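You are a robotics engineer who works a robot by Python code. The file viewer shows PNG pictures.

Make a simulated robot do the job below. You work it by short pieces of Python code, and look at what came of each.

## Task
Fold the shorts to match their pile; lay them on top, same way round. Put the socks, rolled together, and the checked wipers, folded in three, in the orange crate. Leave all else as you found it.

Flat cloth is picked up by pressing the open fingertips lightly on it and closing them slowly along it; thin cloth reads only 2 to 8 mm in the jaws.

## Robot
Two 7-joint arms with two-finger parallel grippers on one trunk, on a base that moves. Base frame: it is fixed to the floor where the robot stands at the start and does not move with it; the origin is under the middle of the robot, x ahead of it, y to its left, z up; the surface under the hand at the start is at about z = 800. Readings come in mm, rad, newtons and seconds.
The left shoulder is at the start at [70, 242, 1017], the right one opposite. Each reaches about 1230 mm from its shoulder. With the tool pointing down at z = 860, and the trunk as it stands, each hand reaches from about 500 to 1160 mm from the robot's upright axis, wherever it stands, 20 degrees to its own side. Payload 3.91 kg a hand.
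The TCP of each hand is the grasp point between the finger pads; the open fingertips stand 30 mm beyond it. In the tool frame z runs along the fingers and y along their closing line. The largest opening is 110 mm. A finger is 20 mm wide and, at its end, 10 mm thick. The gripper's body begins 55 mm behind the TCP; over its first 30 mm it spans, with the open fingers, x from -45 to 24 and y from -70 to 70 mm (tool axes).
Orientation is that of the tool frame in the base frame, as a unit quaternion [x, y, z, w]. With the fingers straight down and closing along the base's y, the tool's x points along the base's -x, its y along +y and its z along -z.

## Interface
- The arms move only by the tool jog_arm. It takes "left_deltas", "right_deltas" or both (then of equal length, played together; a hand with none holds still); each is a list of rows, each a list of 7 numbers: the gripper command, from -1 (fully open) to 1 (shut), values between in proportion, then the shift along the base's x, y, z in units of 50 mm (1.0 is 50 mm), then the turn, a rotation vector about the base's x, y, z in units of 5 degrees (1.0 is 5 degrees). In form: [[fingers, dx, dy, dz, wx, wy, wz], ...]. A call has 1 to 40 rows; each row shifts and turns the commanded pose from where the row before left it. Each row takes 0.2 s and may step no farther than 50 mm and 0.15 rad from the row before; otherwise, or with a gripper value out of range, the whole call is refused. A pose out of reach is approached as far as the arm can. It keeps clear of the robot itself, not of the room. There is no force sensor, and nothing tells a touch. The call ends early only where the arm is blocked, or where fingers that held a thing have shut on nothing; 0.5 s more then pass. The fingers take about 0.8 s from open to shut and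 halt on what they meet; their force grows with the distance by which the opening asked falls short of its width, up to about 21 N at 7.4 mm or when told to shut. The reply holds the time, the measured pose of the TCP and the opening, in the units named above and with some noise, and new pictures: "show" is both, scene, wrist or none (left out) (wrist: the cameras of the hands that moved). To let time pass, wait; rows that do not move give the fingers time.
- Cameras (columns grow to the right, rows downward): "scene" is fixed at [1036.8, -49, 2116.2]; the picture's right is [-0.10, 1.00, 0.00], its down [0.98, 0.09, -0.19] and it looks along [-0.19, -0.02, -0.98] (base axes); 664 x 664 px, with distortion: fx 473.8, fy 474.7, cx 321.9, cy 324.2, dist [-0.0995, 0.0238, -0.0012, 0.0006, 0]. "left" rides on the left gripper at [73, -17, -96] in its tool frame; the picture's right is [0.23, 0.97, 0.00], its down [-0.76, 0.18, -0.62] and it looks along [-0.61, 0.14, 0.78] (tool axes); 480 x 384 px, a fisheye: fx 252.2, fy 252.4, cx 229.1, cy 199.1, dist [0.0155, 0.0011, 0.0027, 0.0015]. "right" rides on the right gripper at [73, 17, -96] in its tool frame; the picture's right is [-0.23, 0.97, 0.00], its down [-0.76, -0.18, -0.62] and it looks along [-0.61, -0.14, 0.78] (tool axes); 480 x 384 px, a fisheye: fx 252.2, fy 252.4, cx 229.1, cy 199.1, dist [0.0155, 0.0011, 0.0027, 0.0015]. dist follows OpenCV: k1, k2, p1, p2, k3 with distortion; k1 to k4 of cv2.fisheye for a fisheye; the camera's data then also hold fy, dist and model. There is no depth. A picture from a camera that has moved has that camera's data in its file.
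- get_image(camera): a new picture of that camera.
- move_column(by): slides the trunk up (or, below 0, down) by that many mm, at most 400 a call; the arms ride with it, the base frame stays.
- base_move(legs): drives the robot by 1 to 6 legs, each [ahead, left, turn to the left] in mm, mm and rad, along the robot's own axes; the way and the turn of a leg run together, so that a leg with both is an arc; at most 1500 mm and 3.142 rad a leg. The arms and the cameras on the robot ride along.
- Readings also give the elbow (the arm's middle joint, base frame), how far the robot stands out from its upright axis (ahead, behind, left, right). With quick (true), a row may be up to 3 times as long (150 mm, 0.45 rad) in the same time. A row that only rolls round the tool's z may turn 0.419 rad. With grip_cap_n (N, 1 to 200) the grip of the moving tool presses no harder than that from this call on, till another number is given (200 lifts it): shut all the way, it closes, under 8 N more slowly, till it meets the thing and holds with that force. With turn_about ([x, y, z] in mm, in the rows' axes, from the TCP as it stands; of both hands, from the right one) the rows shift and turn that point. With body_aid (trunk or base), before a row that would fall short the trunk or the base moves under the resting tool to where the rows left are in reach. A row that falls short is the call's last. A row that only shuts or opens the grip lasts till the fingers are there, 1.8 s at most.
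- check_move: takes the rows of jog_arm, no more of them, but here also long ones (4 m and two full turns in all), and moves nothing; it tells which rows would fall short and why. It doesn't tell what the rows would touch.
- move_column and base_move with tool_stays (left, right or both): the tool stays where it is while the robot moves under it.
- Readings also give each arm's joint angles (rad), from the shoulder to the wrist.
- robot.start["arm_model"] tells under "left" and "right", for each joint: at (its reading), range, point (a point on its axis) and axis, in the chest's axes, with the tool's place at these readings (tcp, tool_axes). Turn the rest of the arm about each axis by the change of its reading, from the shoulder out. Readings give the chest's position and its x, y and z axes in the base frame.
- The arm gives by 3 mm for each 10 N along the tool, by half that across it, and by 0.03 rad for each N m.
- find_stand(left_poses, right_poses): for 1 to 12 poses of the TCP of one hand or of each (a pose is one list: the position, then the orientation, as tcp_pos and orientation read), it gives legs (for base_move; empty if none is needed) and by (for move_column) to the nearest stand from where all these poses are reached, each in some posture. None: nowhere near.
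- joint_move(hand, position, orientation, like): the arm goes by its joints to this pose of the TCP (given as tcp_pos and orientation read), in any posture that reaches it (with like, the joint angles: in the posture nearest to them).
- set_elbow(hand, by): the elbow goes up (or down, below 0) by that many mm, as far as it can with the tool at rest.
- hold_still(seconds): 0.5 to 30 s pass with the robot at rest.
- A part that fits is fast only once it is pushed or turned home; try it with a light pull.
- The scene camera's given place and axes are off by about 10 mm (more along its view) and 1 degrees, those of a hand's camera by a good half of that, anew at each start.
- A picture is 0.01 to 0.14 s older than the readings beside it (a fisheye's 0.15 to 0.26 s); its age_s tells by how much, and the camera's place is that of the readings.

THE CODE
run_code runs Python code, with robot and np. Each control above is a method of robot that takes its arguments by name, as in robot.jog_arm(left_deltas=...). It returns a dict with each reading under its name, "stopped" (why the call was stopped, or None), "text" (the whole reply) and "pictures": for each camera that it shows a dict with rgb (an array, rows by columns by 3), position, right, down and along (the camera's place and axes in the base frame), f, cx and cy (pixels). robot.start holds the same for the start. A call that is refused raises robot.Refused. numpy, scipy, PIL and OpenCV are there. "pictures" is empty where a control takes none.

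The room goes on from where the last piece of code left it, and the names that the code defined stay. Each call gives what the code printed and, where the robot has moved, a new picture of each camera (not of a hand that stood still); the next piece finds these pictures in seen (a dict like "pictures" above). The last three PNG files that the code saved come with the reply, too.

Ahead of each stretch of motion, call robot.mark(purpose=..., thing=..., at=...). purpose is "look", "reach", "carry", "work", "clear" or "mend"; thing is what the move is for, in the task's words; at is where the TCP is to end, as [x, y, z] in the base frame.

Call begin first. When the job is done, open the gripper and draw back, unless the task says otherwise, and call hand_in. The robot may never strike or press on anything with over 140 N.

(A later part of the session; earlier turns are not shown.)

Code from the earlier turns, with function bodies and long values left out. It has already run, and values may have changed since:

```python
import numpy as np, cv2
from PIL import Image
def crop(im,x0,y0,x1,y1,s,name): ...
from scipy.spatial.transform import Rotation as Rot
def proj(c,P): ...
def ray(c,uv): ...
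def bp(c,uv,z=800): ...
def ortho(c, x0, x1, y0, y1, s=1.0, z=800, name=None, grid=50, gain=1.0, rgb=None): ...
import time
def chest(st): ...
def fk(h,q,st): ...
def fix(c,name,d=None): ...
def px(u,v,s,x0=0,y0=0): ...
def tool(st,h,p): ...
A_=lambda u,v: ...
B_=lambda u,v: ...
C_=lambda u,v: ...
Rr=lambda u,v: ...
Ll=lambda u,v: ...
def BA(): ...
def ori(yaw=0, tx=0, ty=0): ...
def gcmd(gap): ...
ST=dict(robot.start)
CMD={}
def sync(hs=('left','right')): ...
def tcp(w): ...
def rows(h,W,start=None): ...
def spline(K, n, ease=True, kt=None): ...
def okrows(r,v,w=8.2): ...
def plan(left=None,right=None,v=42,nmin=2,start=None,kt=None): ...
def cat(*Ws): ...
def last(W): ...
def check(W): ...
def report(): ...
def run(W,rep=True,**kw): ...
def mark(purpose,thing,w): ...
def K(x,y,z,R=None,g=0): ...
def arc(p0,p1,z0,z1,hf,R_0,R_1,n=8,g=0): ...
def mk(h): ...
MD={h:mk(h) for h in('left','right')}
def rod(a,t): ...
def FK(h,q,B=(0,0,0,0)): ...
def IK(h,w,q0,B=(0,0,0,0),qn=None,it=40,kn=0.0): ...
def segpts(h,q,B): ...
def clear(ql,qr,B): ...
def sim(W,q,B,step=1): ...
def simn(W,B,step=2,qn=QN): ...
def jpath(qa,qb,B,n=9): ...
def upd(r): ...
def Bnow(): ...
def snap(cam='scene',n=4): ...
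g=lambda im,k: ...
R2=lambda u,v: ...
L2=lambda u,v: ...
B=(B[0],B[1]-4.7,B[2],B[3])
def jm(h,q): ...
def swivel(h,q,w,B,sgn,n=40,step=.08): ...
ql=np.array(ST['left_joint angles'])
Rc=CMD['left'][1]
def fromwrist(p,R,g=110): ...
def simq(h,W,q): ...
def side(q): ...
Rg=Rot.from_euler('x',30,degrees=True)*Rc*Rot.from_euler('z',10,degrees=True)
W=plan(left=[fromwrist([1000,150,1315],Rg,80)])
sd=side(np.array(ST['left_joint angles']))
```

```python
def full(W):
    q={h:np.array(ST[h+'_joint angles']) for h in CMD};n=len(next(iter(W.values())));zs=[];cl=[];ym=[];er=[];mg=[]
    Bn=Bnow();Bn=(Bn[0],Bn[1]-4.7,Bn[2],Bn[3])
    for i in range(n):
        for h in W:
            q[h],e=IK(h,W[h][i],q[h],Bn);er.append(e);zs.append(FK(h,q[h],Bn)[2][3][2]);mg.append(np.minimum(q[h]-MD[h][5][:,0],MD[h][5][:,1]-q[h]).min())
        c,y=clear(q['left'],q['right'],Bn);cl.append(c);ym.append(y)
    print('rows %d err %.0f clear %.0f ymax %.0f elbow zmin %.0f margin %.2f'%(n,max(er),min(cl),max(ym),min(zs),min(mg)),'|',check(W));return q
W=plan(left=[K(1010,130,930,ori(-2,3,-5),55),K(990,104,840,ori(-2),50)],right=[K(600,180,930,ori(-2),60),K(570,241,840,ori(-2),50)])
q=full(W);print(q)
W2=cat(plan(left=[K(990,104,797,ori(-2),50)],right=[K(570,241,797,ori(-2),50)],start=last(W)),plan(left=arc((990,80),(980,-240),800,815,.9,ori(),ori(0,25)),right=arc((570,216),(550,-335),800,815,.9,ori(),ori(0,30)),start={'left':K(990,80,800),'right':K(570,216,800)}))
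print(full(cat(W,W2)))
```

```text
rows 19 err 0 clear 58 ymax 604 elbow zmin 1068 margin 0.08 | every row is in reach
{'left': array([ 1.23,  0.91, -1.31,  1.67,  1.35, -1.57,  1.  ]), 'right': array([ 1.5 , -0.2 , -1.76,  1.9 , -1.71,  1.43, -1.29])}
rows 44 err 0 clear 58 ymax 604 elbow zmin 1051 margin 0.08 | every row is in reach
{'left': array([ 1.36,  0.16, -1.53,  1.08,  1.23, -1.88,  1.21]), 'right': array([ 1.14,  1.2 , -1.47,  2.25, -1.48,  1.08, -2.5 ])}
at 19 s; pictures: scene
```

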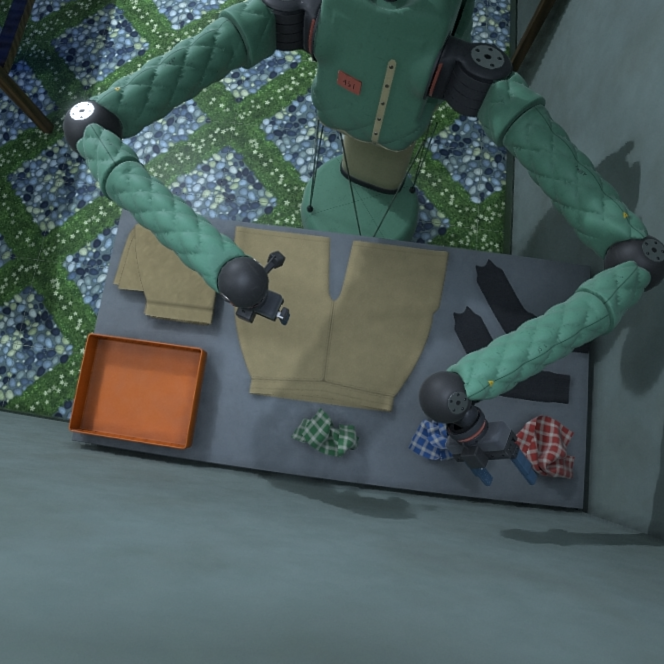

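```python
mark('reach','shorts',W['left'][-1]);run(W)
def handview(h,name,s=3,k=1.5,z=None,pts=None):
    c=snap(h,3);im=cv2.resize(np.clip(c['rgb']*float(k),0,255).astype(np.uint8)[:300],None,fx=s,fy=s,interpolation=cv2.INTER_CUBIC)
    if z is not None:
        t,R,gp=CMD[h]
        for sg in(-1,1):
            Q=np.array([t+R.apply([a,sg*(gp/2+b),0]) for a,b in((10,0),(-10,0),(-10,10),(10,10))]);Q[:,2]=z
            cv2.polylines(im,[((proj(c,Q)+.5)*s-.5).round().astype(np.int32)],True,(255,0,0),1)
    Image.fromarray(im).save(name);return c
cl=handview('left','a.png',2,1.5,800);cr=handview('right','b.png',2,1.5,798)
```

```text
left tip [989.  103.7 840.3] err [-1.  -0.3  0.3] rot err 0.1 gap 49.9 elbow [698.0, 516.1, 1072.0] q [ 1.23  0.9  -1.31  1.68  1.35 -1.58  1.02]
right tip [568.1 238.8 842. ] err [-1.9 -2.2  2. ] rot err 0.1 gap 49.9 elbow [642.9, -252.0, 1136.0] q [ 1.49 -0.19 -1.75  1.92 -1.71  1.44 -1.28]
at 24 s; pictures: scene, right, left, a.png, b.png
```

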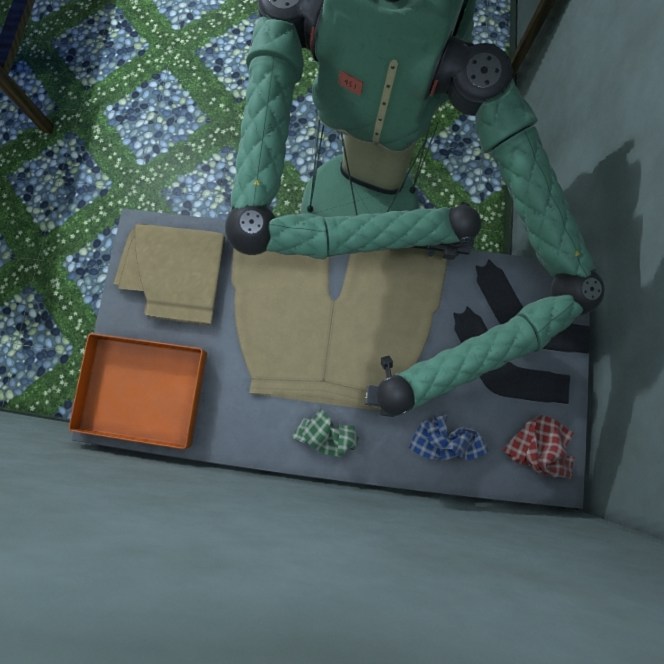

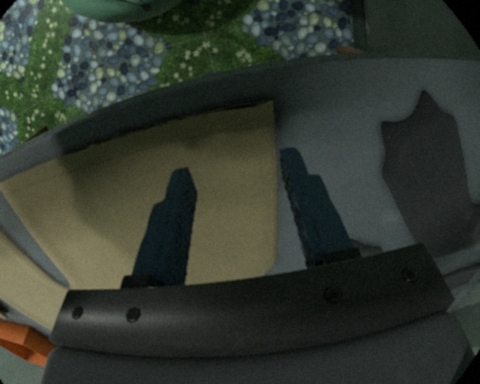

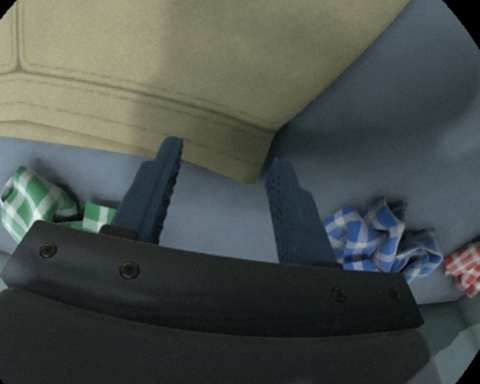

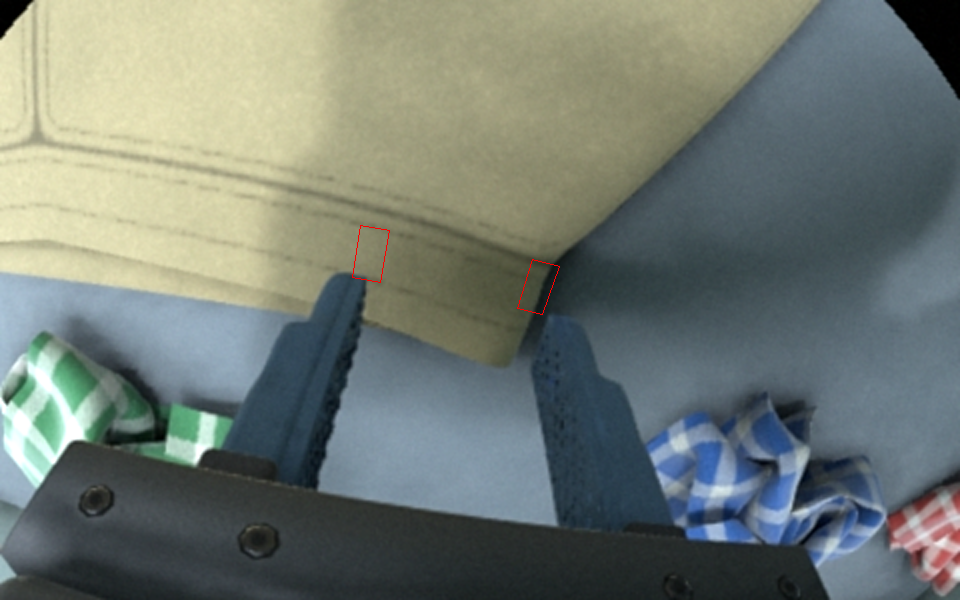

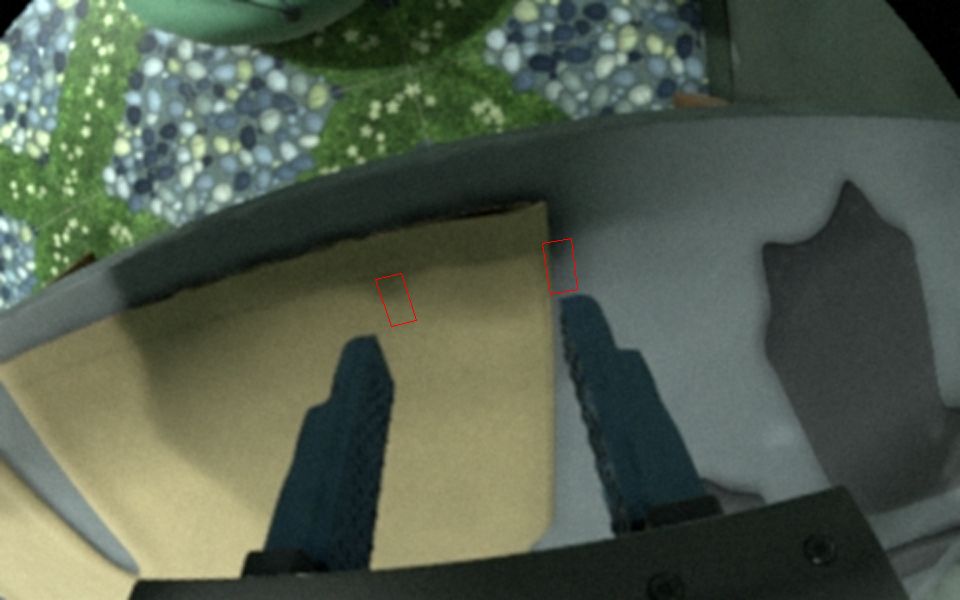

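```python
r=robot.get_image(camera='scene');print(r.keys())
sync()
W=plan(left=[K(992,107,795,ori(-2),50)],right=[K(570,240,795,ori(-2),50)],v=20,nmin=4)
mark('reach','shorts',W['left'][-1]);run(W)
cl=handview('left','a.png',2,1.5,796);cr=handview('right','b.png',2,1.8,796)
```

```text
dict_keys(['stopped', 'text', 'taken', 'pictures'])
left tip [991.6 105.9 802.5] err [-0.4 -1.1  7.5] rot err 0.5 gap 49.9 elbow [695.0, 514.0, 1059.0] q [ 1.2   0.89 -1.33  1.65  1.33 -1.52  1.  ]
right tip [569.8 240.5 801.6] err [-0.2  0.5  6.6] rot err 0.4 gap 49.9 elbow [641.0, -245.0, 1115.0] q [ 1.45 -0.2  -1.81  1.88 -1.76  1.41 -1.3 ]
at 26 s; pictures: scene, right, left, a.png, b.png
```

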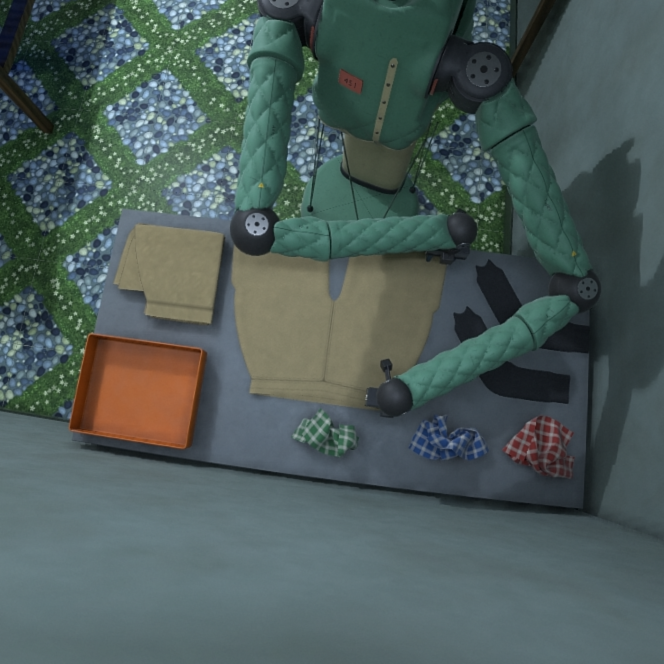

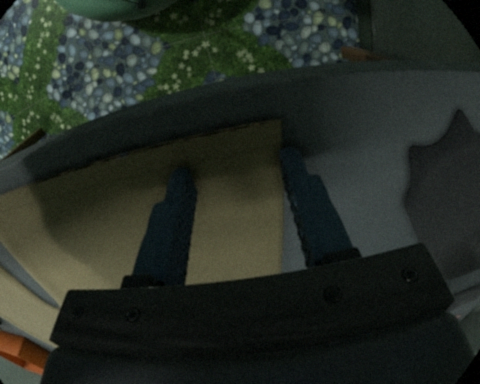

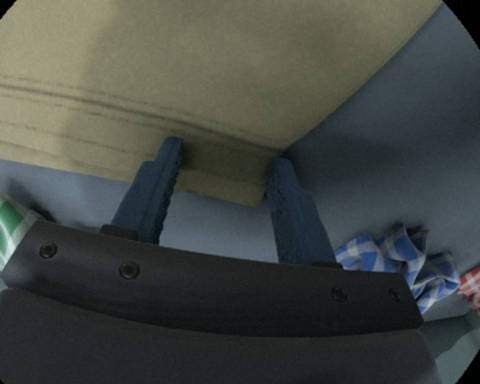

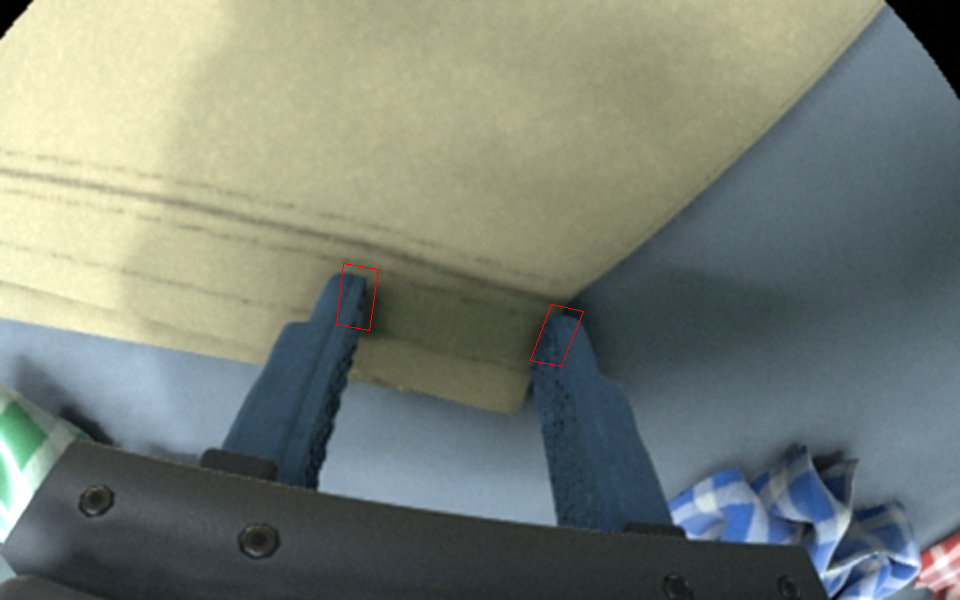

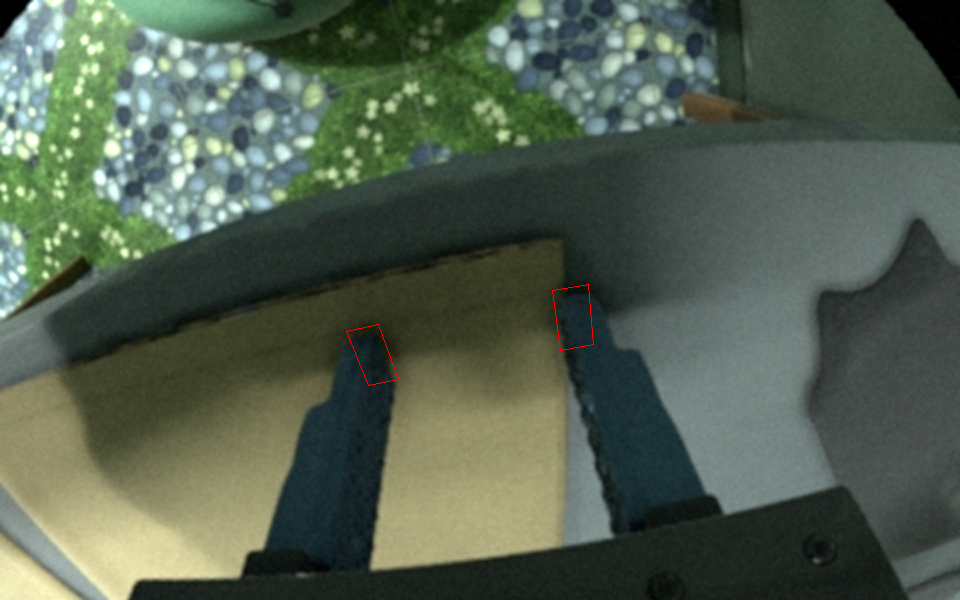

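```python
W=plan(left=[K(992,107,800,ori(-2),50)],right=[K(570,240,799.5,ori(-2),50)],nmin=1)
run(W)
```

```text
left tip [992.  106.1 802.8] err [-0.  -0.9  2.8] rot err 0.5 gap 49.9 elbow [695.0, 515.0, 1059.0] q [ 1.2   0.9  -1.33  1.65  1.33 -1.52  0.99]
right tip [570.1 240.7 801.8] err [0.1 0.7 2.3] rot err 0.4 gap 50.2 elbow [641.0, -246.0, 1115.0] q [ 1.45 -0.2  -1.81  1.88 -1.76  1.41 -1.3 ]
at 26 s; pictures: scene
```

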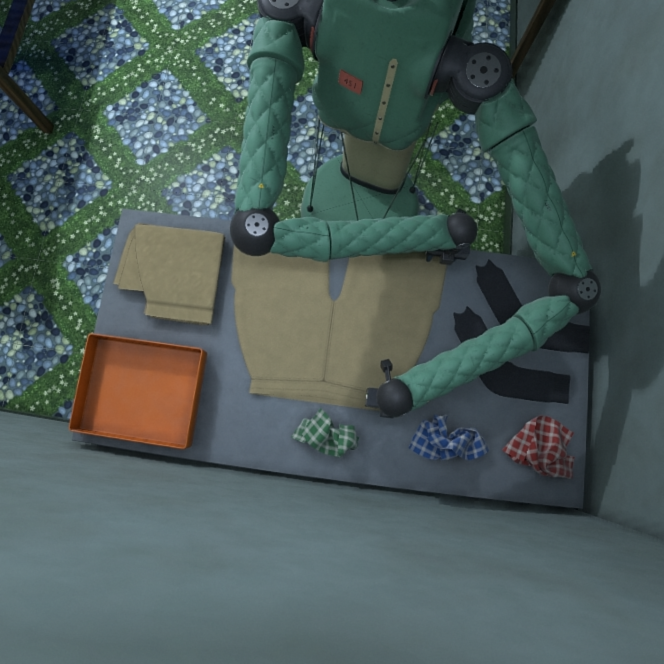

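```python
def closing(hs,n=7,shift=None,to=0):
    W={}
    for h in hs:
        t,R,g0=CMD[h];s=np.array((shift or {}).get(h,[0,0,0]),float)
        W[h]=[(t+s*(i+1)/n,R,g0+(to-g0)*(i+1)/n) for i in range(n)];W[h].append(W[h][-1])
    return W
W=closing(['left','right'],7,{'left':[0,-10,0],'right':[0,-10,0]})
mark('reach','shorts',W['left'][-1]);t0=time.time();run(W);print(time.time()-t0)
cl=handview('left','a.png',2,1.5);cr=handview('right','b.png',2,1.8)
```

```text
left tip [992.2  98.7 803.2] err [0.2 1.7 3.2] rot err 0.2 gap 6.7 elbow [699.0, 508.0, 1058.0] q [ 1.2   0.88 -1.33  1.64  1.33 -1.53  1.  ]
right tip [570.  231.5 802.3] err [0.  1.5 2.8] rot err 0.6 gap 6.1 elbow [641.0, -256.0, 1117.0] q [ 1.46 -0.18 -1.81  1.91 -1.77  1.4  -1.3 ]
19.79154896736145
at 28 s; pictures: scene, right, left, a.png, b.png
```

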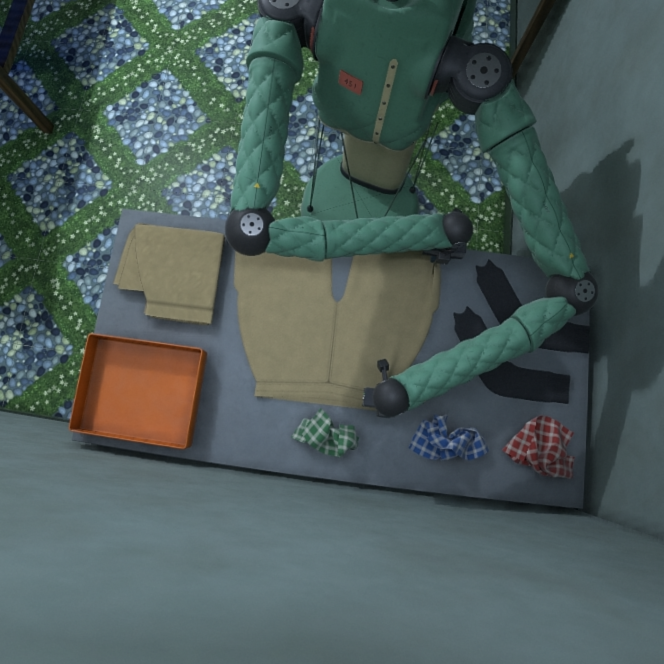

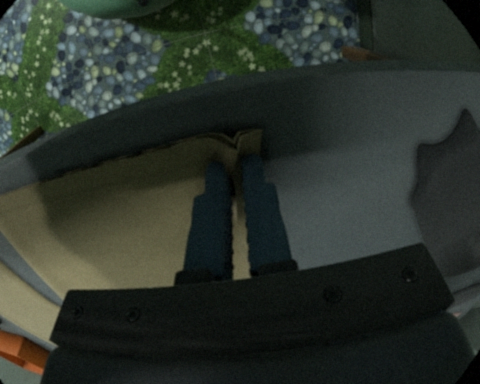

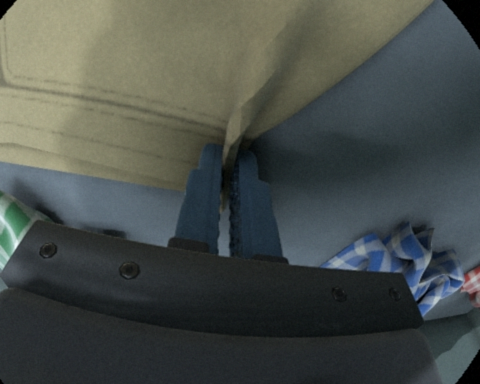

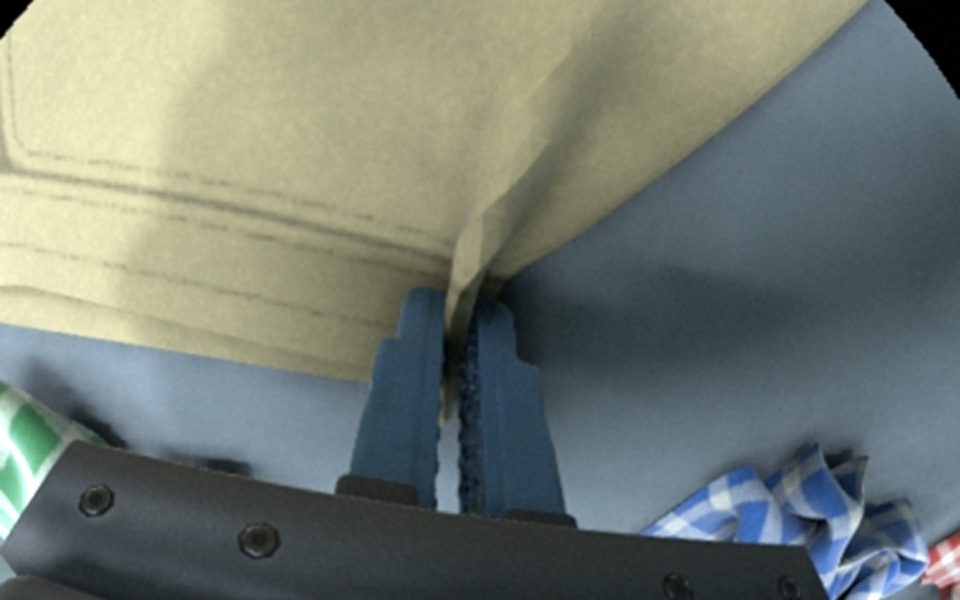

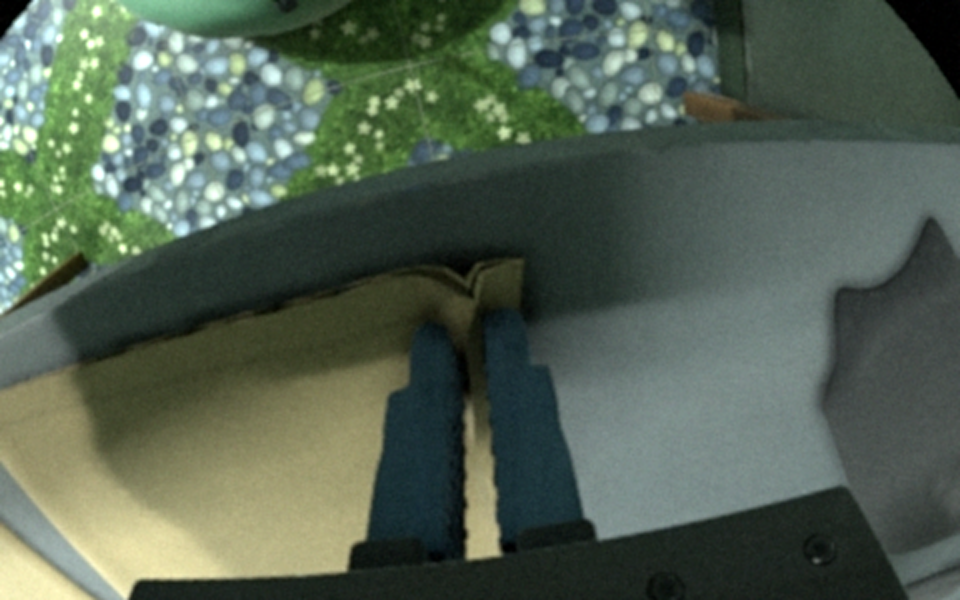

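```python
ZTAB=799.
sc=snap();ortho(sc,470,1080,-450,330,1.7,z=802,name='a.png',gain=1.3)
print(bp(cl,[px(14,168,2)],803))
```

```text
[[955.16 -40.42 803.  ]]
at 28 s; pictures: a.png
```

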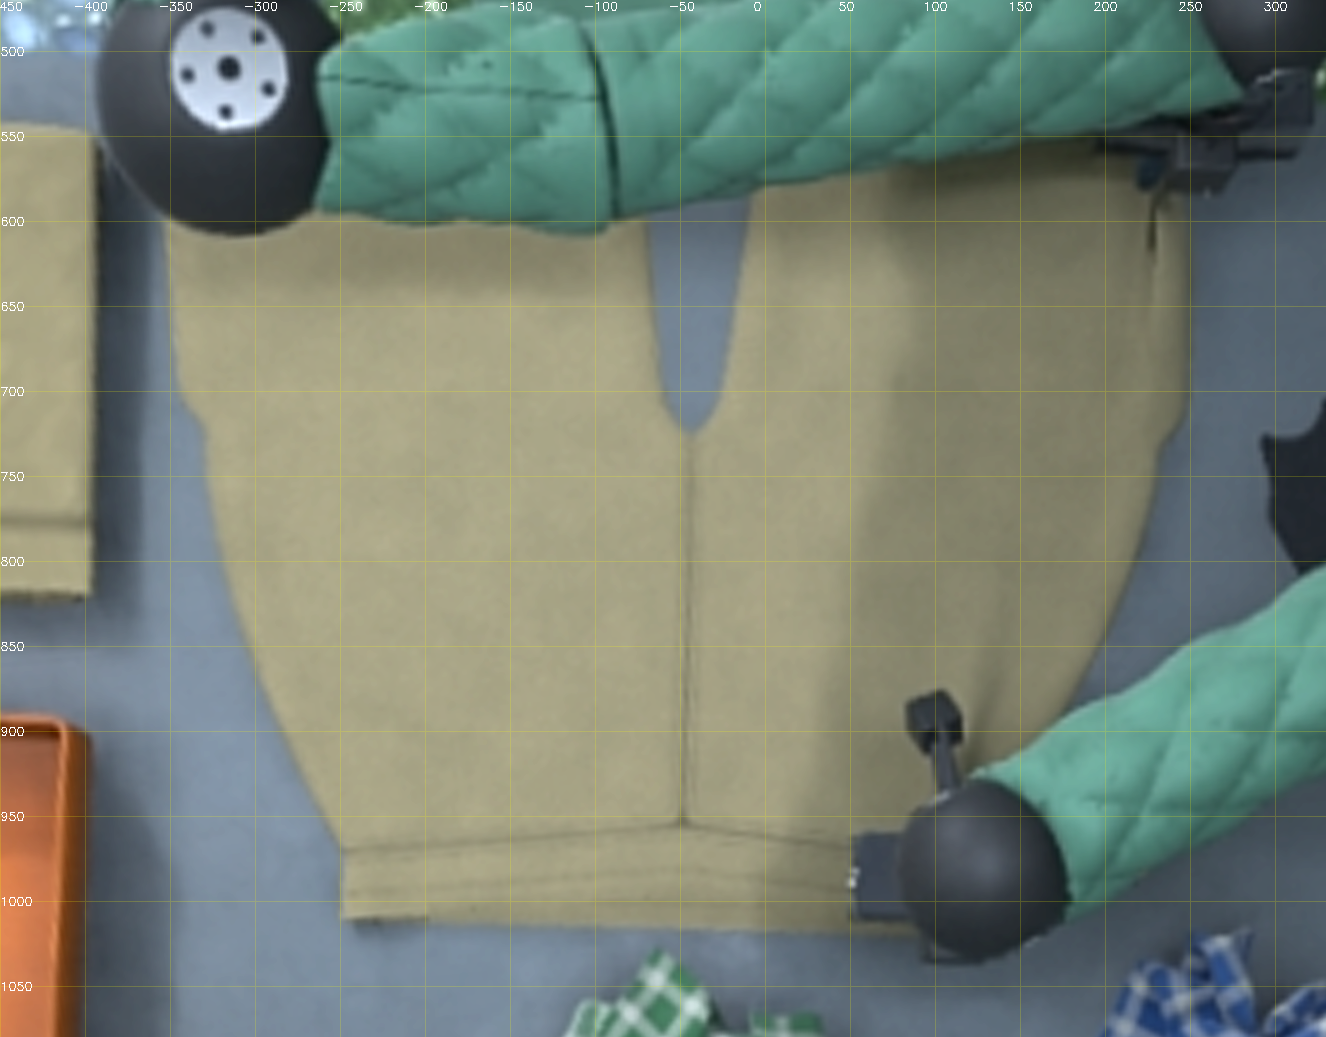

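```python
W=plan(left=arc((992,97),(987,-190),801,816,.93,ori(-2),ori(-1,28),n=12),right=arc((570,230),(560,-308),801,816,.95,ori(-2),ori(-1,32),n=12),v=40)
full(W)
mark('work','shorts',W['right'][-1]);t0=time.time();run(W);print(time.time()-t0)
sc=snap();ortho(sc,470,1080,-450,100,1.7,z=803,name='c.png',gain=1.3)
cl=handview('left','a.png',2,1.5);cr=handview('right','b.png',2,1.8)
```

```text
rows 24 err 0 clear 67 ymax 569 elbow zmin 1054 margin 0.07 | every row is in reach
left tip [ 986.1 -191.8  816.7] err [-0.9 -1.8  0.7] rot err 0.1 gap 6.1 elbow [781.0, 159.0, 1122.0] q [ 1.46  0.22 -1.72  1.15  1.38 -1.82  1.21]
right tip [ 559.9 -308.9  817.2] err [-0.1 -0.9  1.2] rot err 0.4 gap 4.8 elbow [181.0, -752.0, 1073.0] q [ 1.09  1.15 -1.42  2.25 -1.49  1.08 -2.45]
65.94173288345337
at 33 s; pictures: scene, right, left, c.png, a.png, b.png
```

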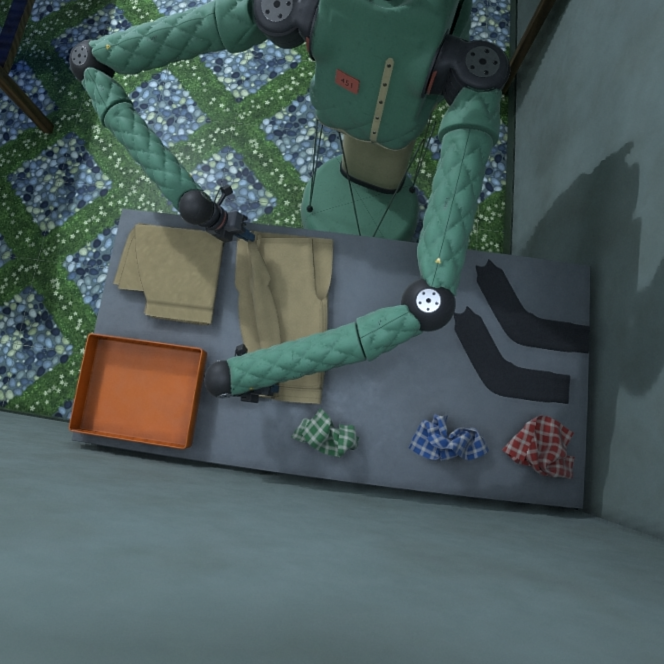

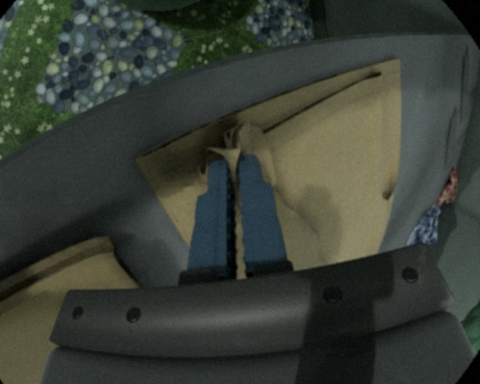

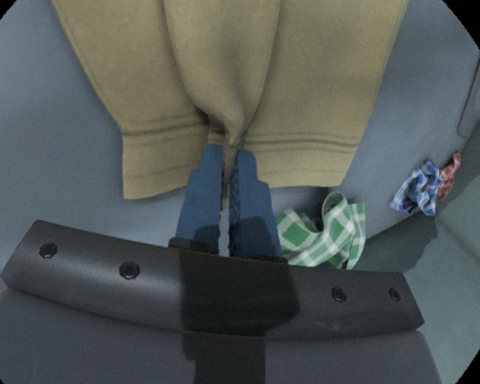

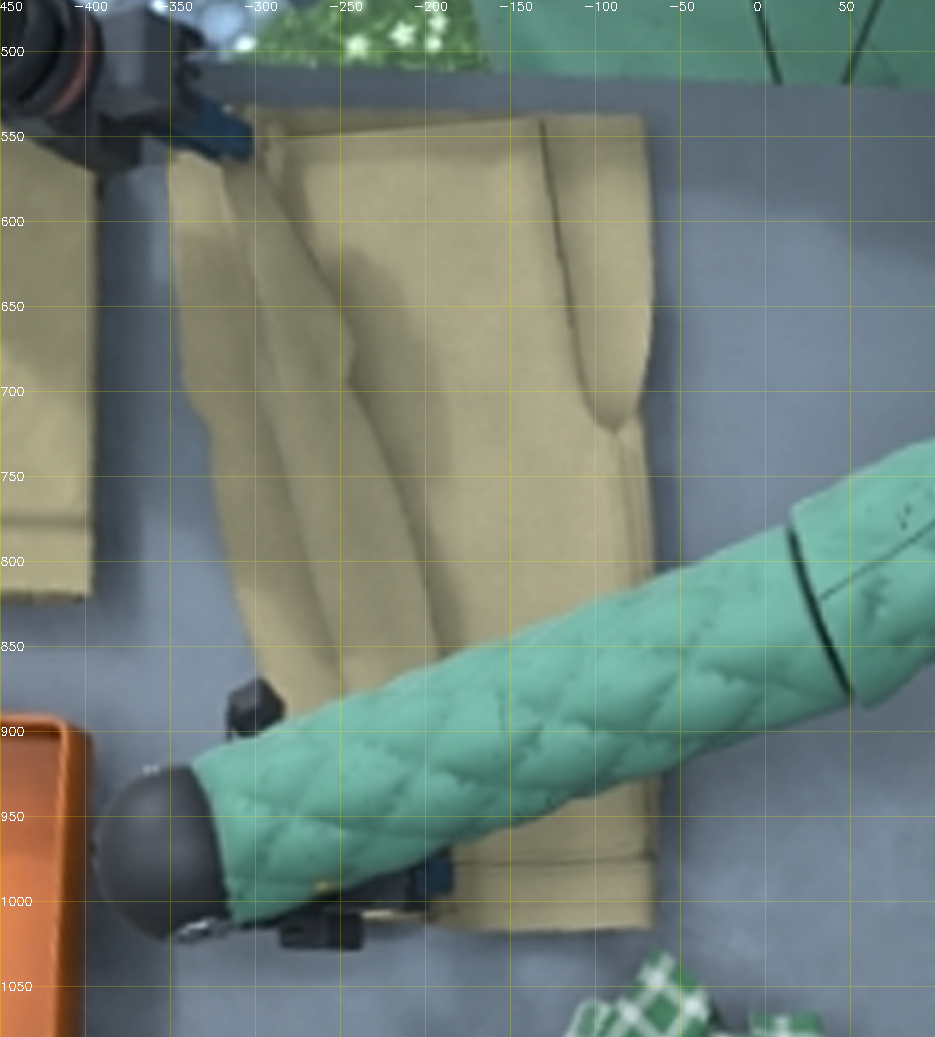

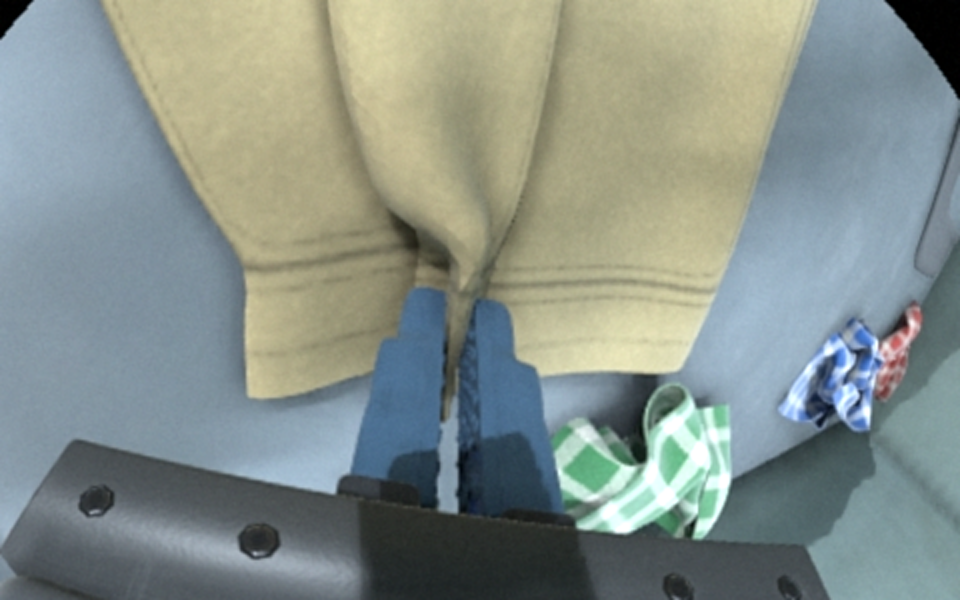

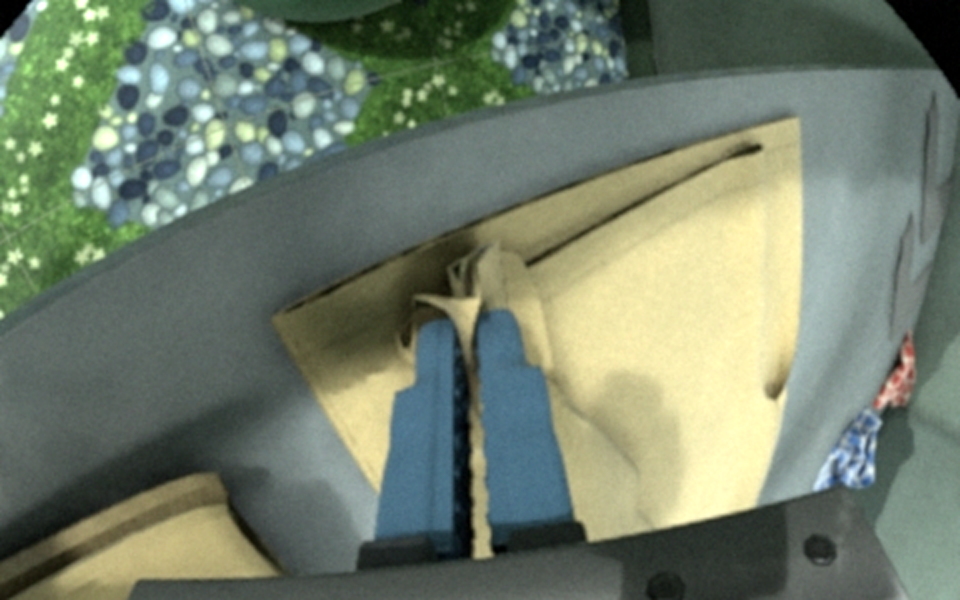

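```python
W=plan(left=[K(987,-160,875,ori(-1,24)),K(988,-100,918,ori(-1,18)),K(989,-22,925,ori(-1,12))],right=[K(560,-255,925,ori(-1,26)),K(560,-150,1010,ori(-1,18)),K(562,-25,1035,ori(-1,12))],v=35)
full(W);mark('mend','shorts',W['right'][-1]);run(W)
sc=snap();ortho(sc,470,1080,-450,100,1.5,z=803,name='c.png',gain=1.3)
cl=handview('left','a.png',2,1.5);cr=handview('right','b.png',2,1.8)
```

```text
rows 15 err 0 clear 210 ymax 448 elbow zmin 1071 margin 0.11 | every row is in reach
left tip [988.6 -22.  925.4] err [-0.4  0.   0.4] rot err 0.2 gap 6.1 elbow [767.0, 389.0, 1168.0] q [ 1.53  0.66 -1.58  1.57  1.46 -1.73  1.19]
right tip [ 561.9  -23.6 1034.9] err [-0.1  1.4 -0.1] rot err 0.3 gap 4.8 elbow [530.0, -563.0, 1186.0] q [ 1.55  0.44 -1.4   2.34 -1.48  1.49 -1.52]
at 39 s; pictures: scene, right, left, c.png, a.png, b.png
```

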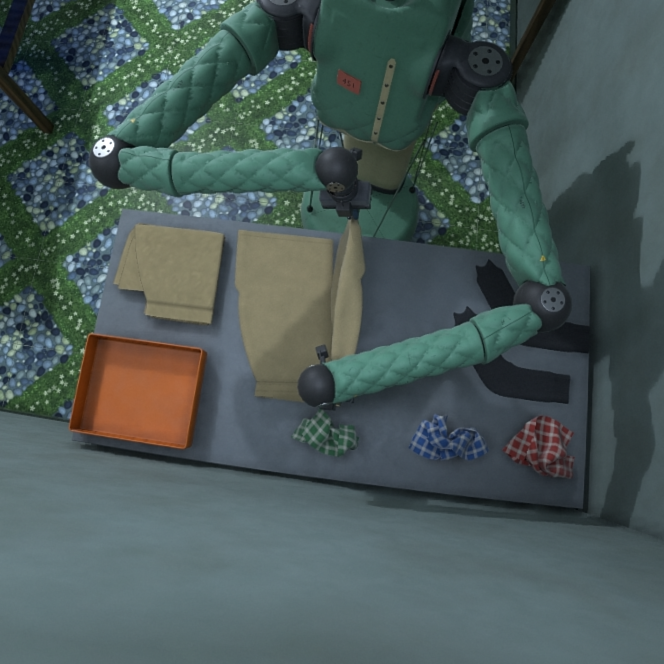

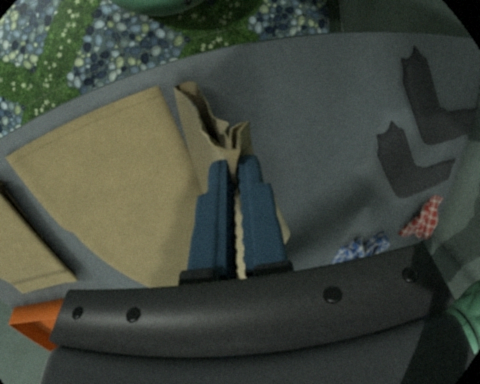

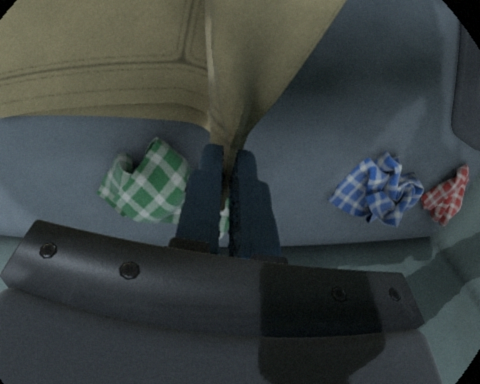

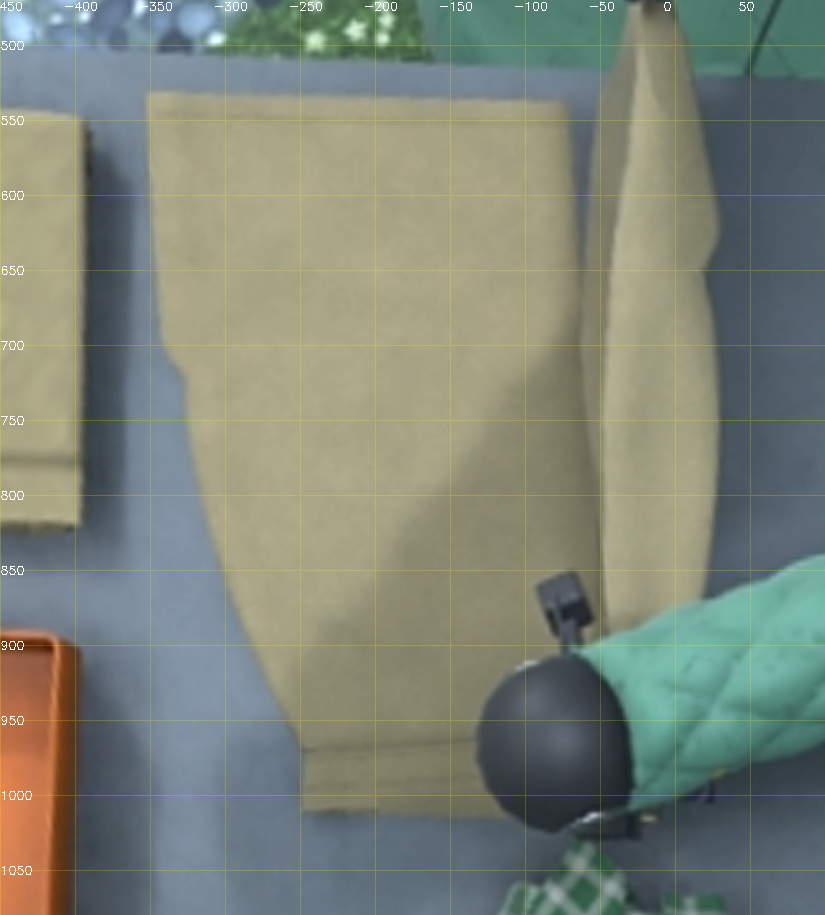

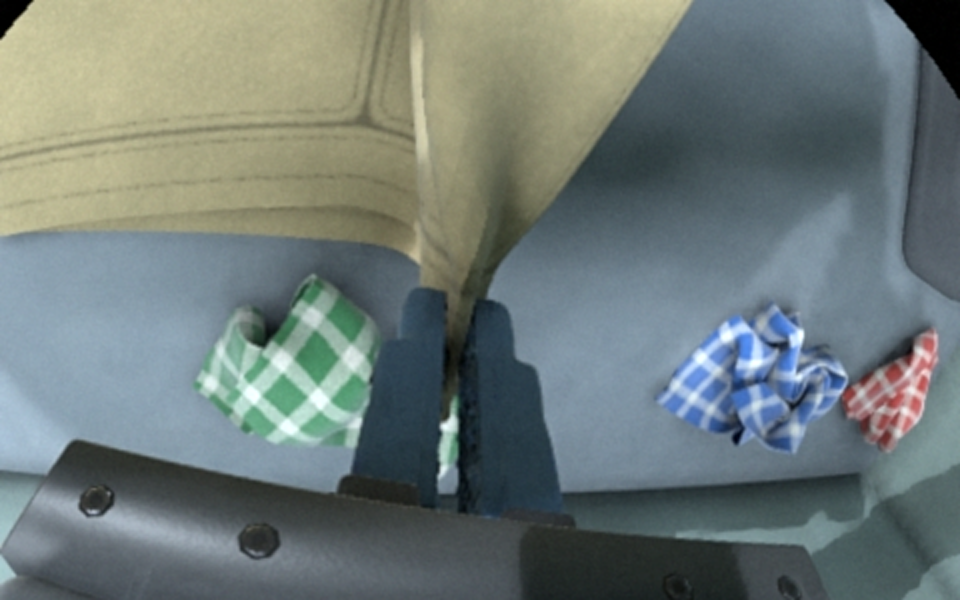

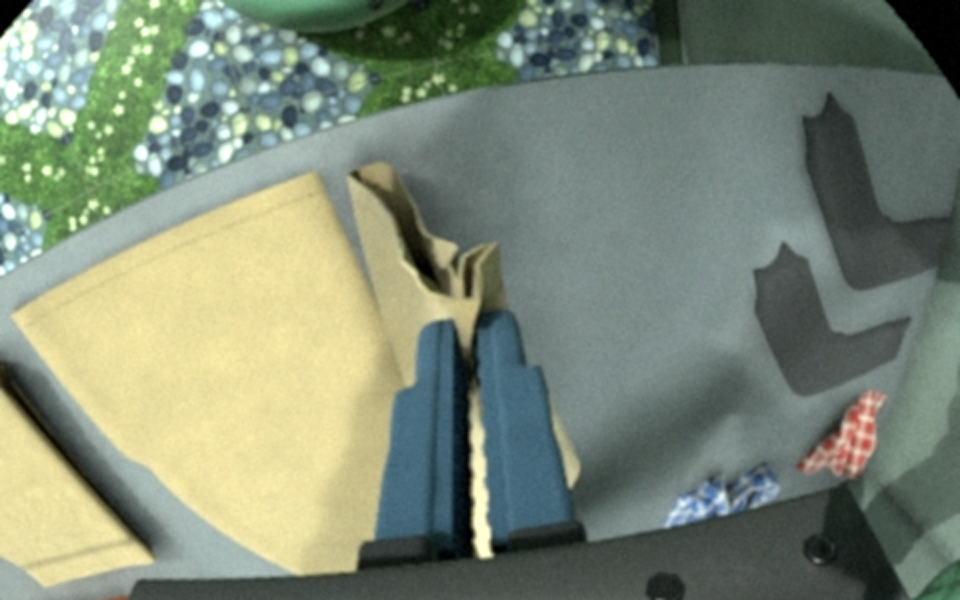

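```python
W=plan(left=[K(987,-176,816,ori(-1,33))],right=[K(558,-288,816,ori(-1,35))],v=28)
full(W);mark('work','shorts',W['right'][-1]);run(W)
sc=snap();ortho(sc,470,1080,-450,100,1.5,z=803,name='c.png',gain=1.3)
cl=handview('left','a.png',2,1.5);cr=handview('right','b.png',2,1.6)
```

```text
rows 16 err 0 clear 214 ymax 445 elbow zmin 1068 margin 0.11 | every row is in reach
left tip [ 986.8 -178.2  816.4] err [-0.2 -2.2  0.4] rot err 0.2 gap 6.1 elbow [780.0, 149.0, 1137.0] q [ 1.49  0.21 -1.8   1.13  1.41 -1.85  1.21]
right tip [ 557.7 -288.3  816. ] err [-0.3 -0.3 -0. ] rot err 0.3 gap 4.8 elbow [188.0, -749.0, 1068.0] q [ 1.08  1.13 -1.43  2.25 -1.47  1.04 -2.45]
at 43 s; pictures: scene, right, left, c.png, a.png, b.png
```

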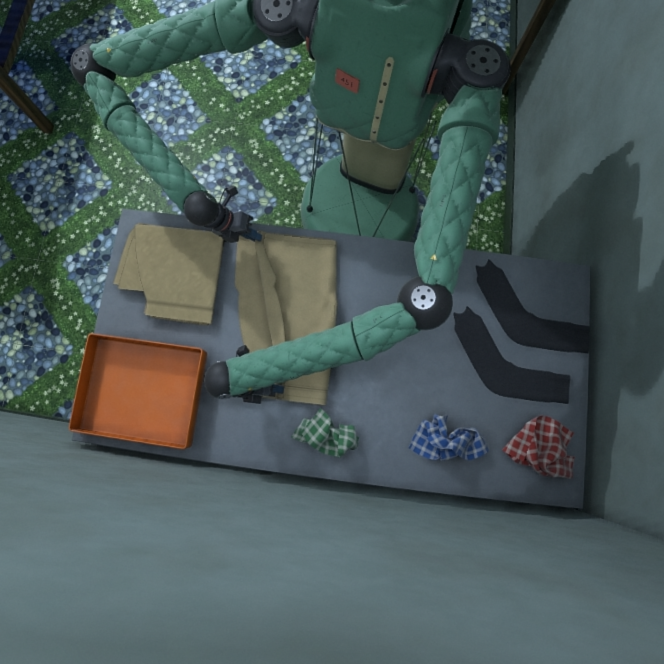

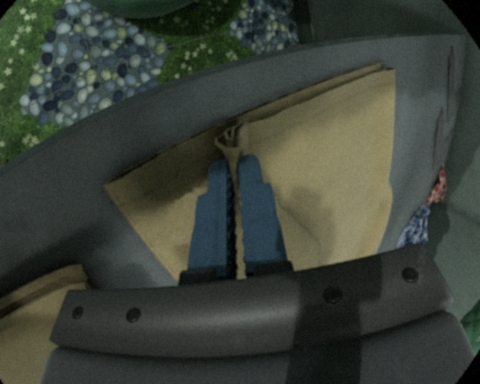

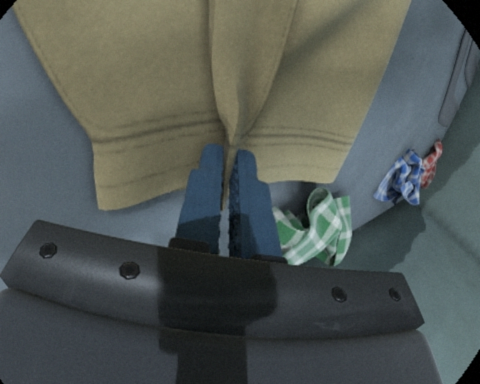

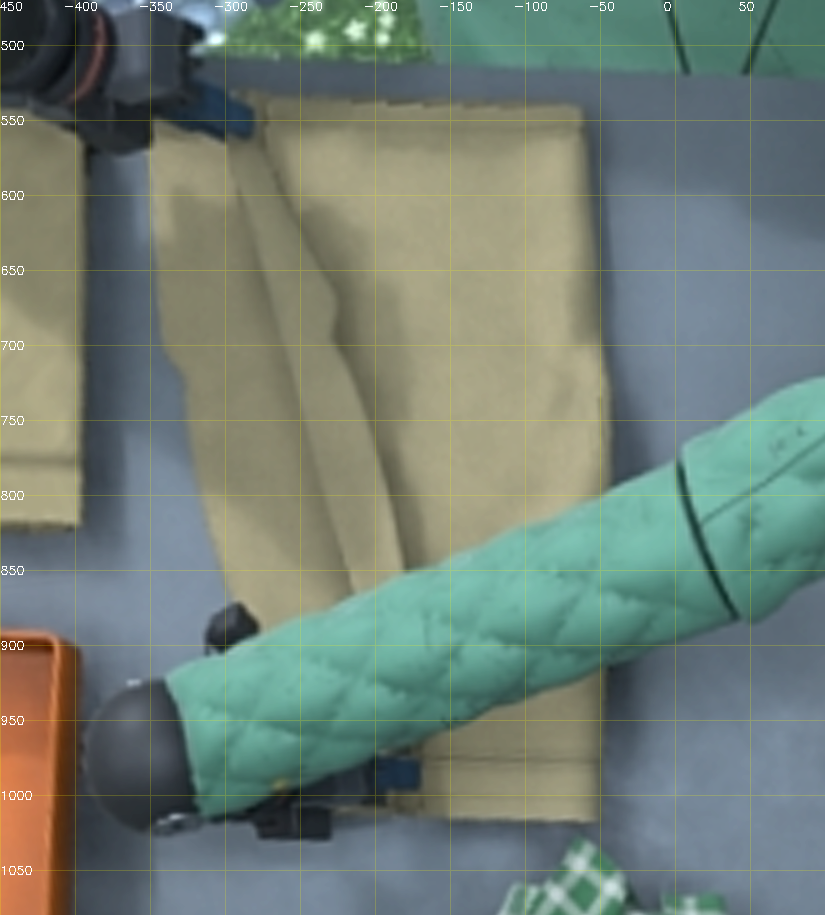

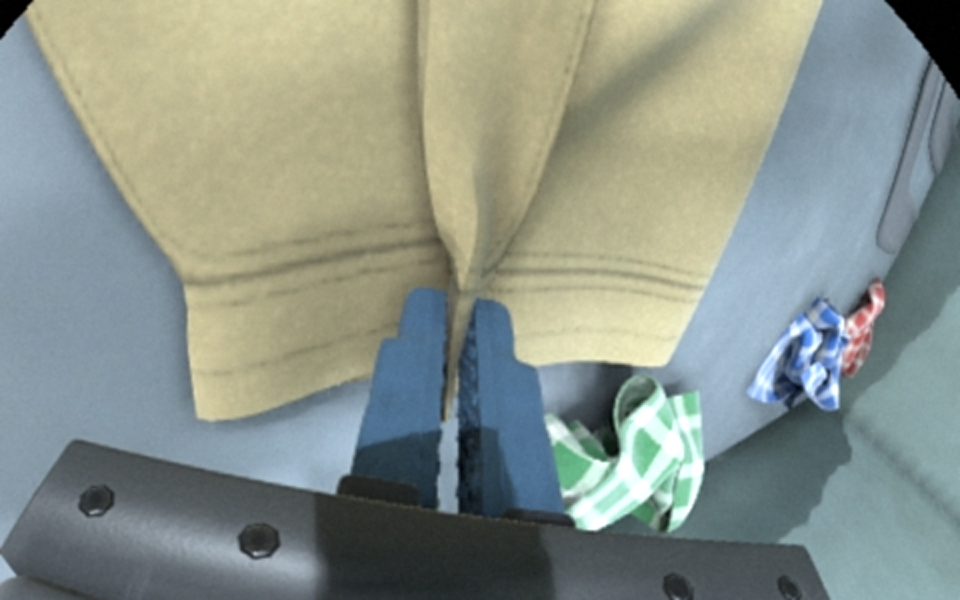

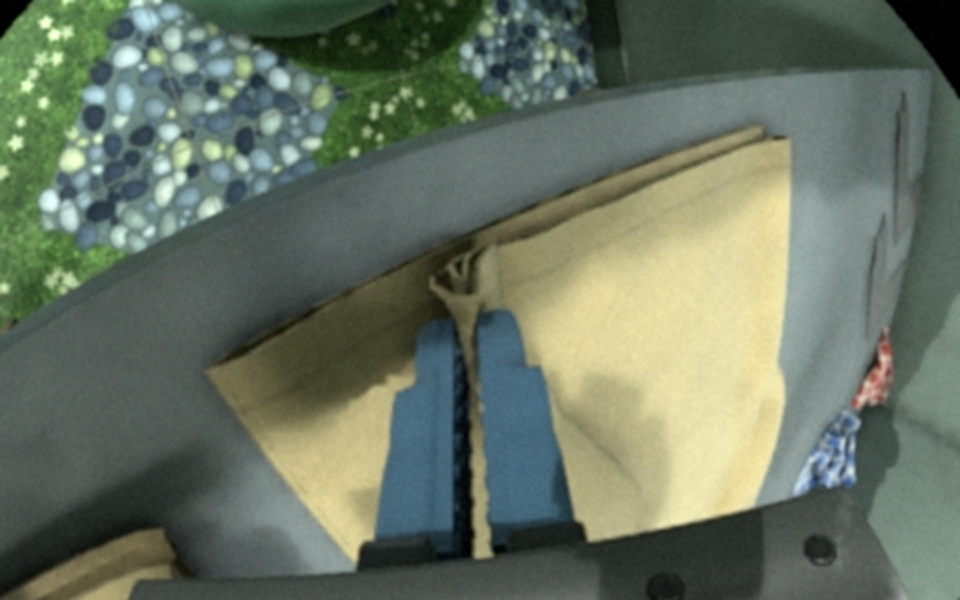

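```python
W1=plan(left=[K(987,-178,815,ori(-1,33))],right=[K(557,-297,815,ori(-1,35))],v=15,nmin=2)
W2=plan(left=[K(987,-186,822,ori(-1,10),55)],right=[K(557,-305,822,ori(-1,10),55)],nmin=6,start=last(W1))
mark('work','shorts',W2['right'][-1]);run(cat(W1,W2))
sc=snap();ortho(sc,470,1080,-450,100,1.5,z=803,name='c.png',gain=1.3)
cl=handview('left','a.png',2,1.5);cr=handview('right','b.png',2,1.6)
```

```text
left tip [ 987.6 -185.7  821.5] err [ 0.6  0.3 -0.5] rot err 0.4 gap 55.0 elbow [787.0, 237.0, 1127.0] q [ 1.46  0.37 -1.67  1.31  1.44 -1.58  1.24]
right tip [ 556.2 -303.3  821.7] err [-0.8  1.7 -0.3] rot err 0.1 gap 54.7 elbow [251.0, -739.0, 1082.0] q [ 1.22  1.03 -1.52  2.34 -1.78  1.37 -2.13]
at 45 s; pictures: scene, right, left, c.png, a.png, b.png
```

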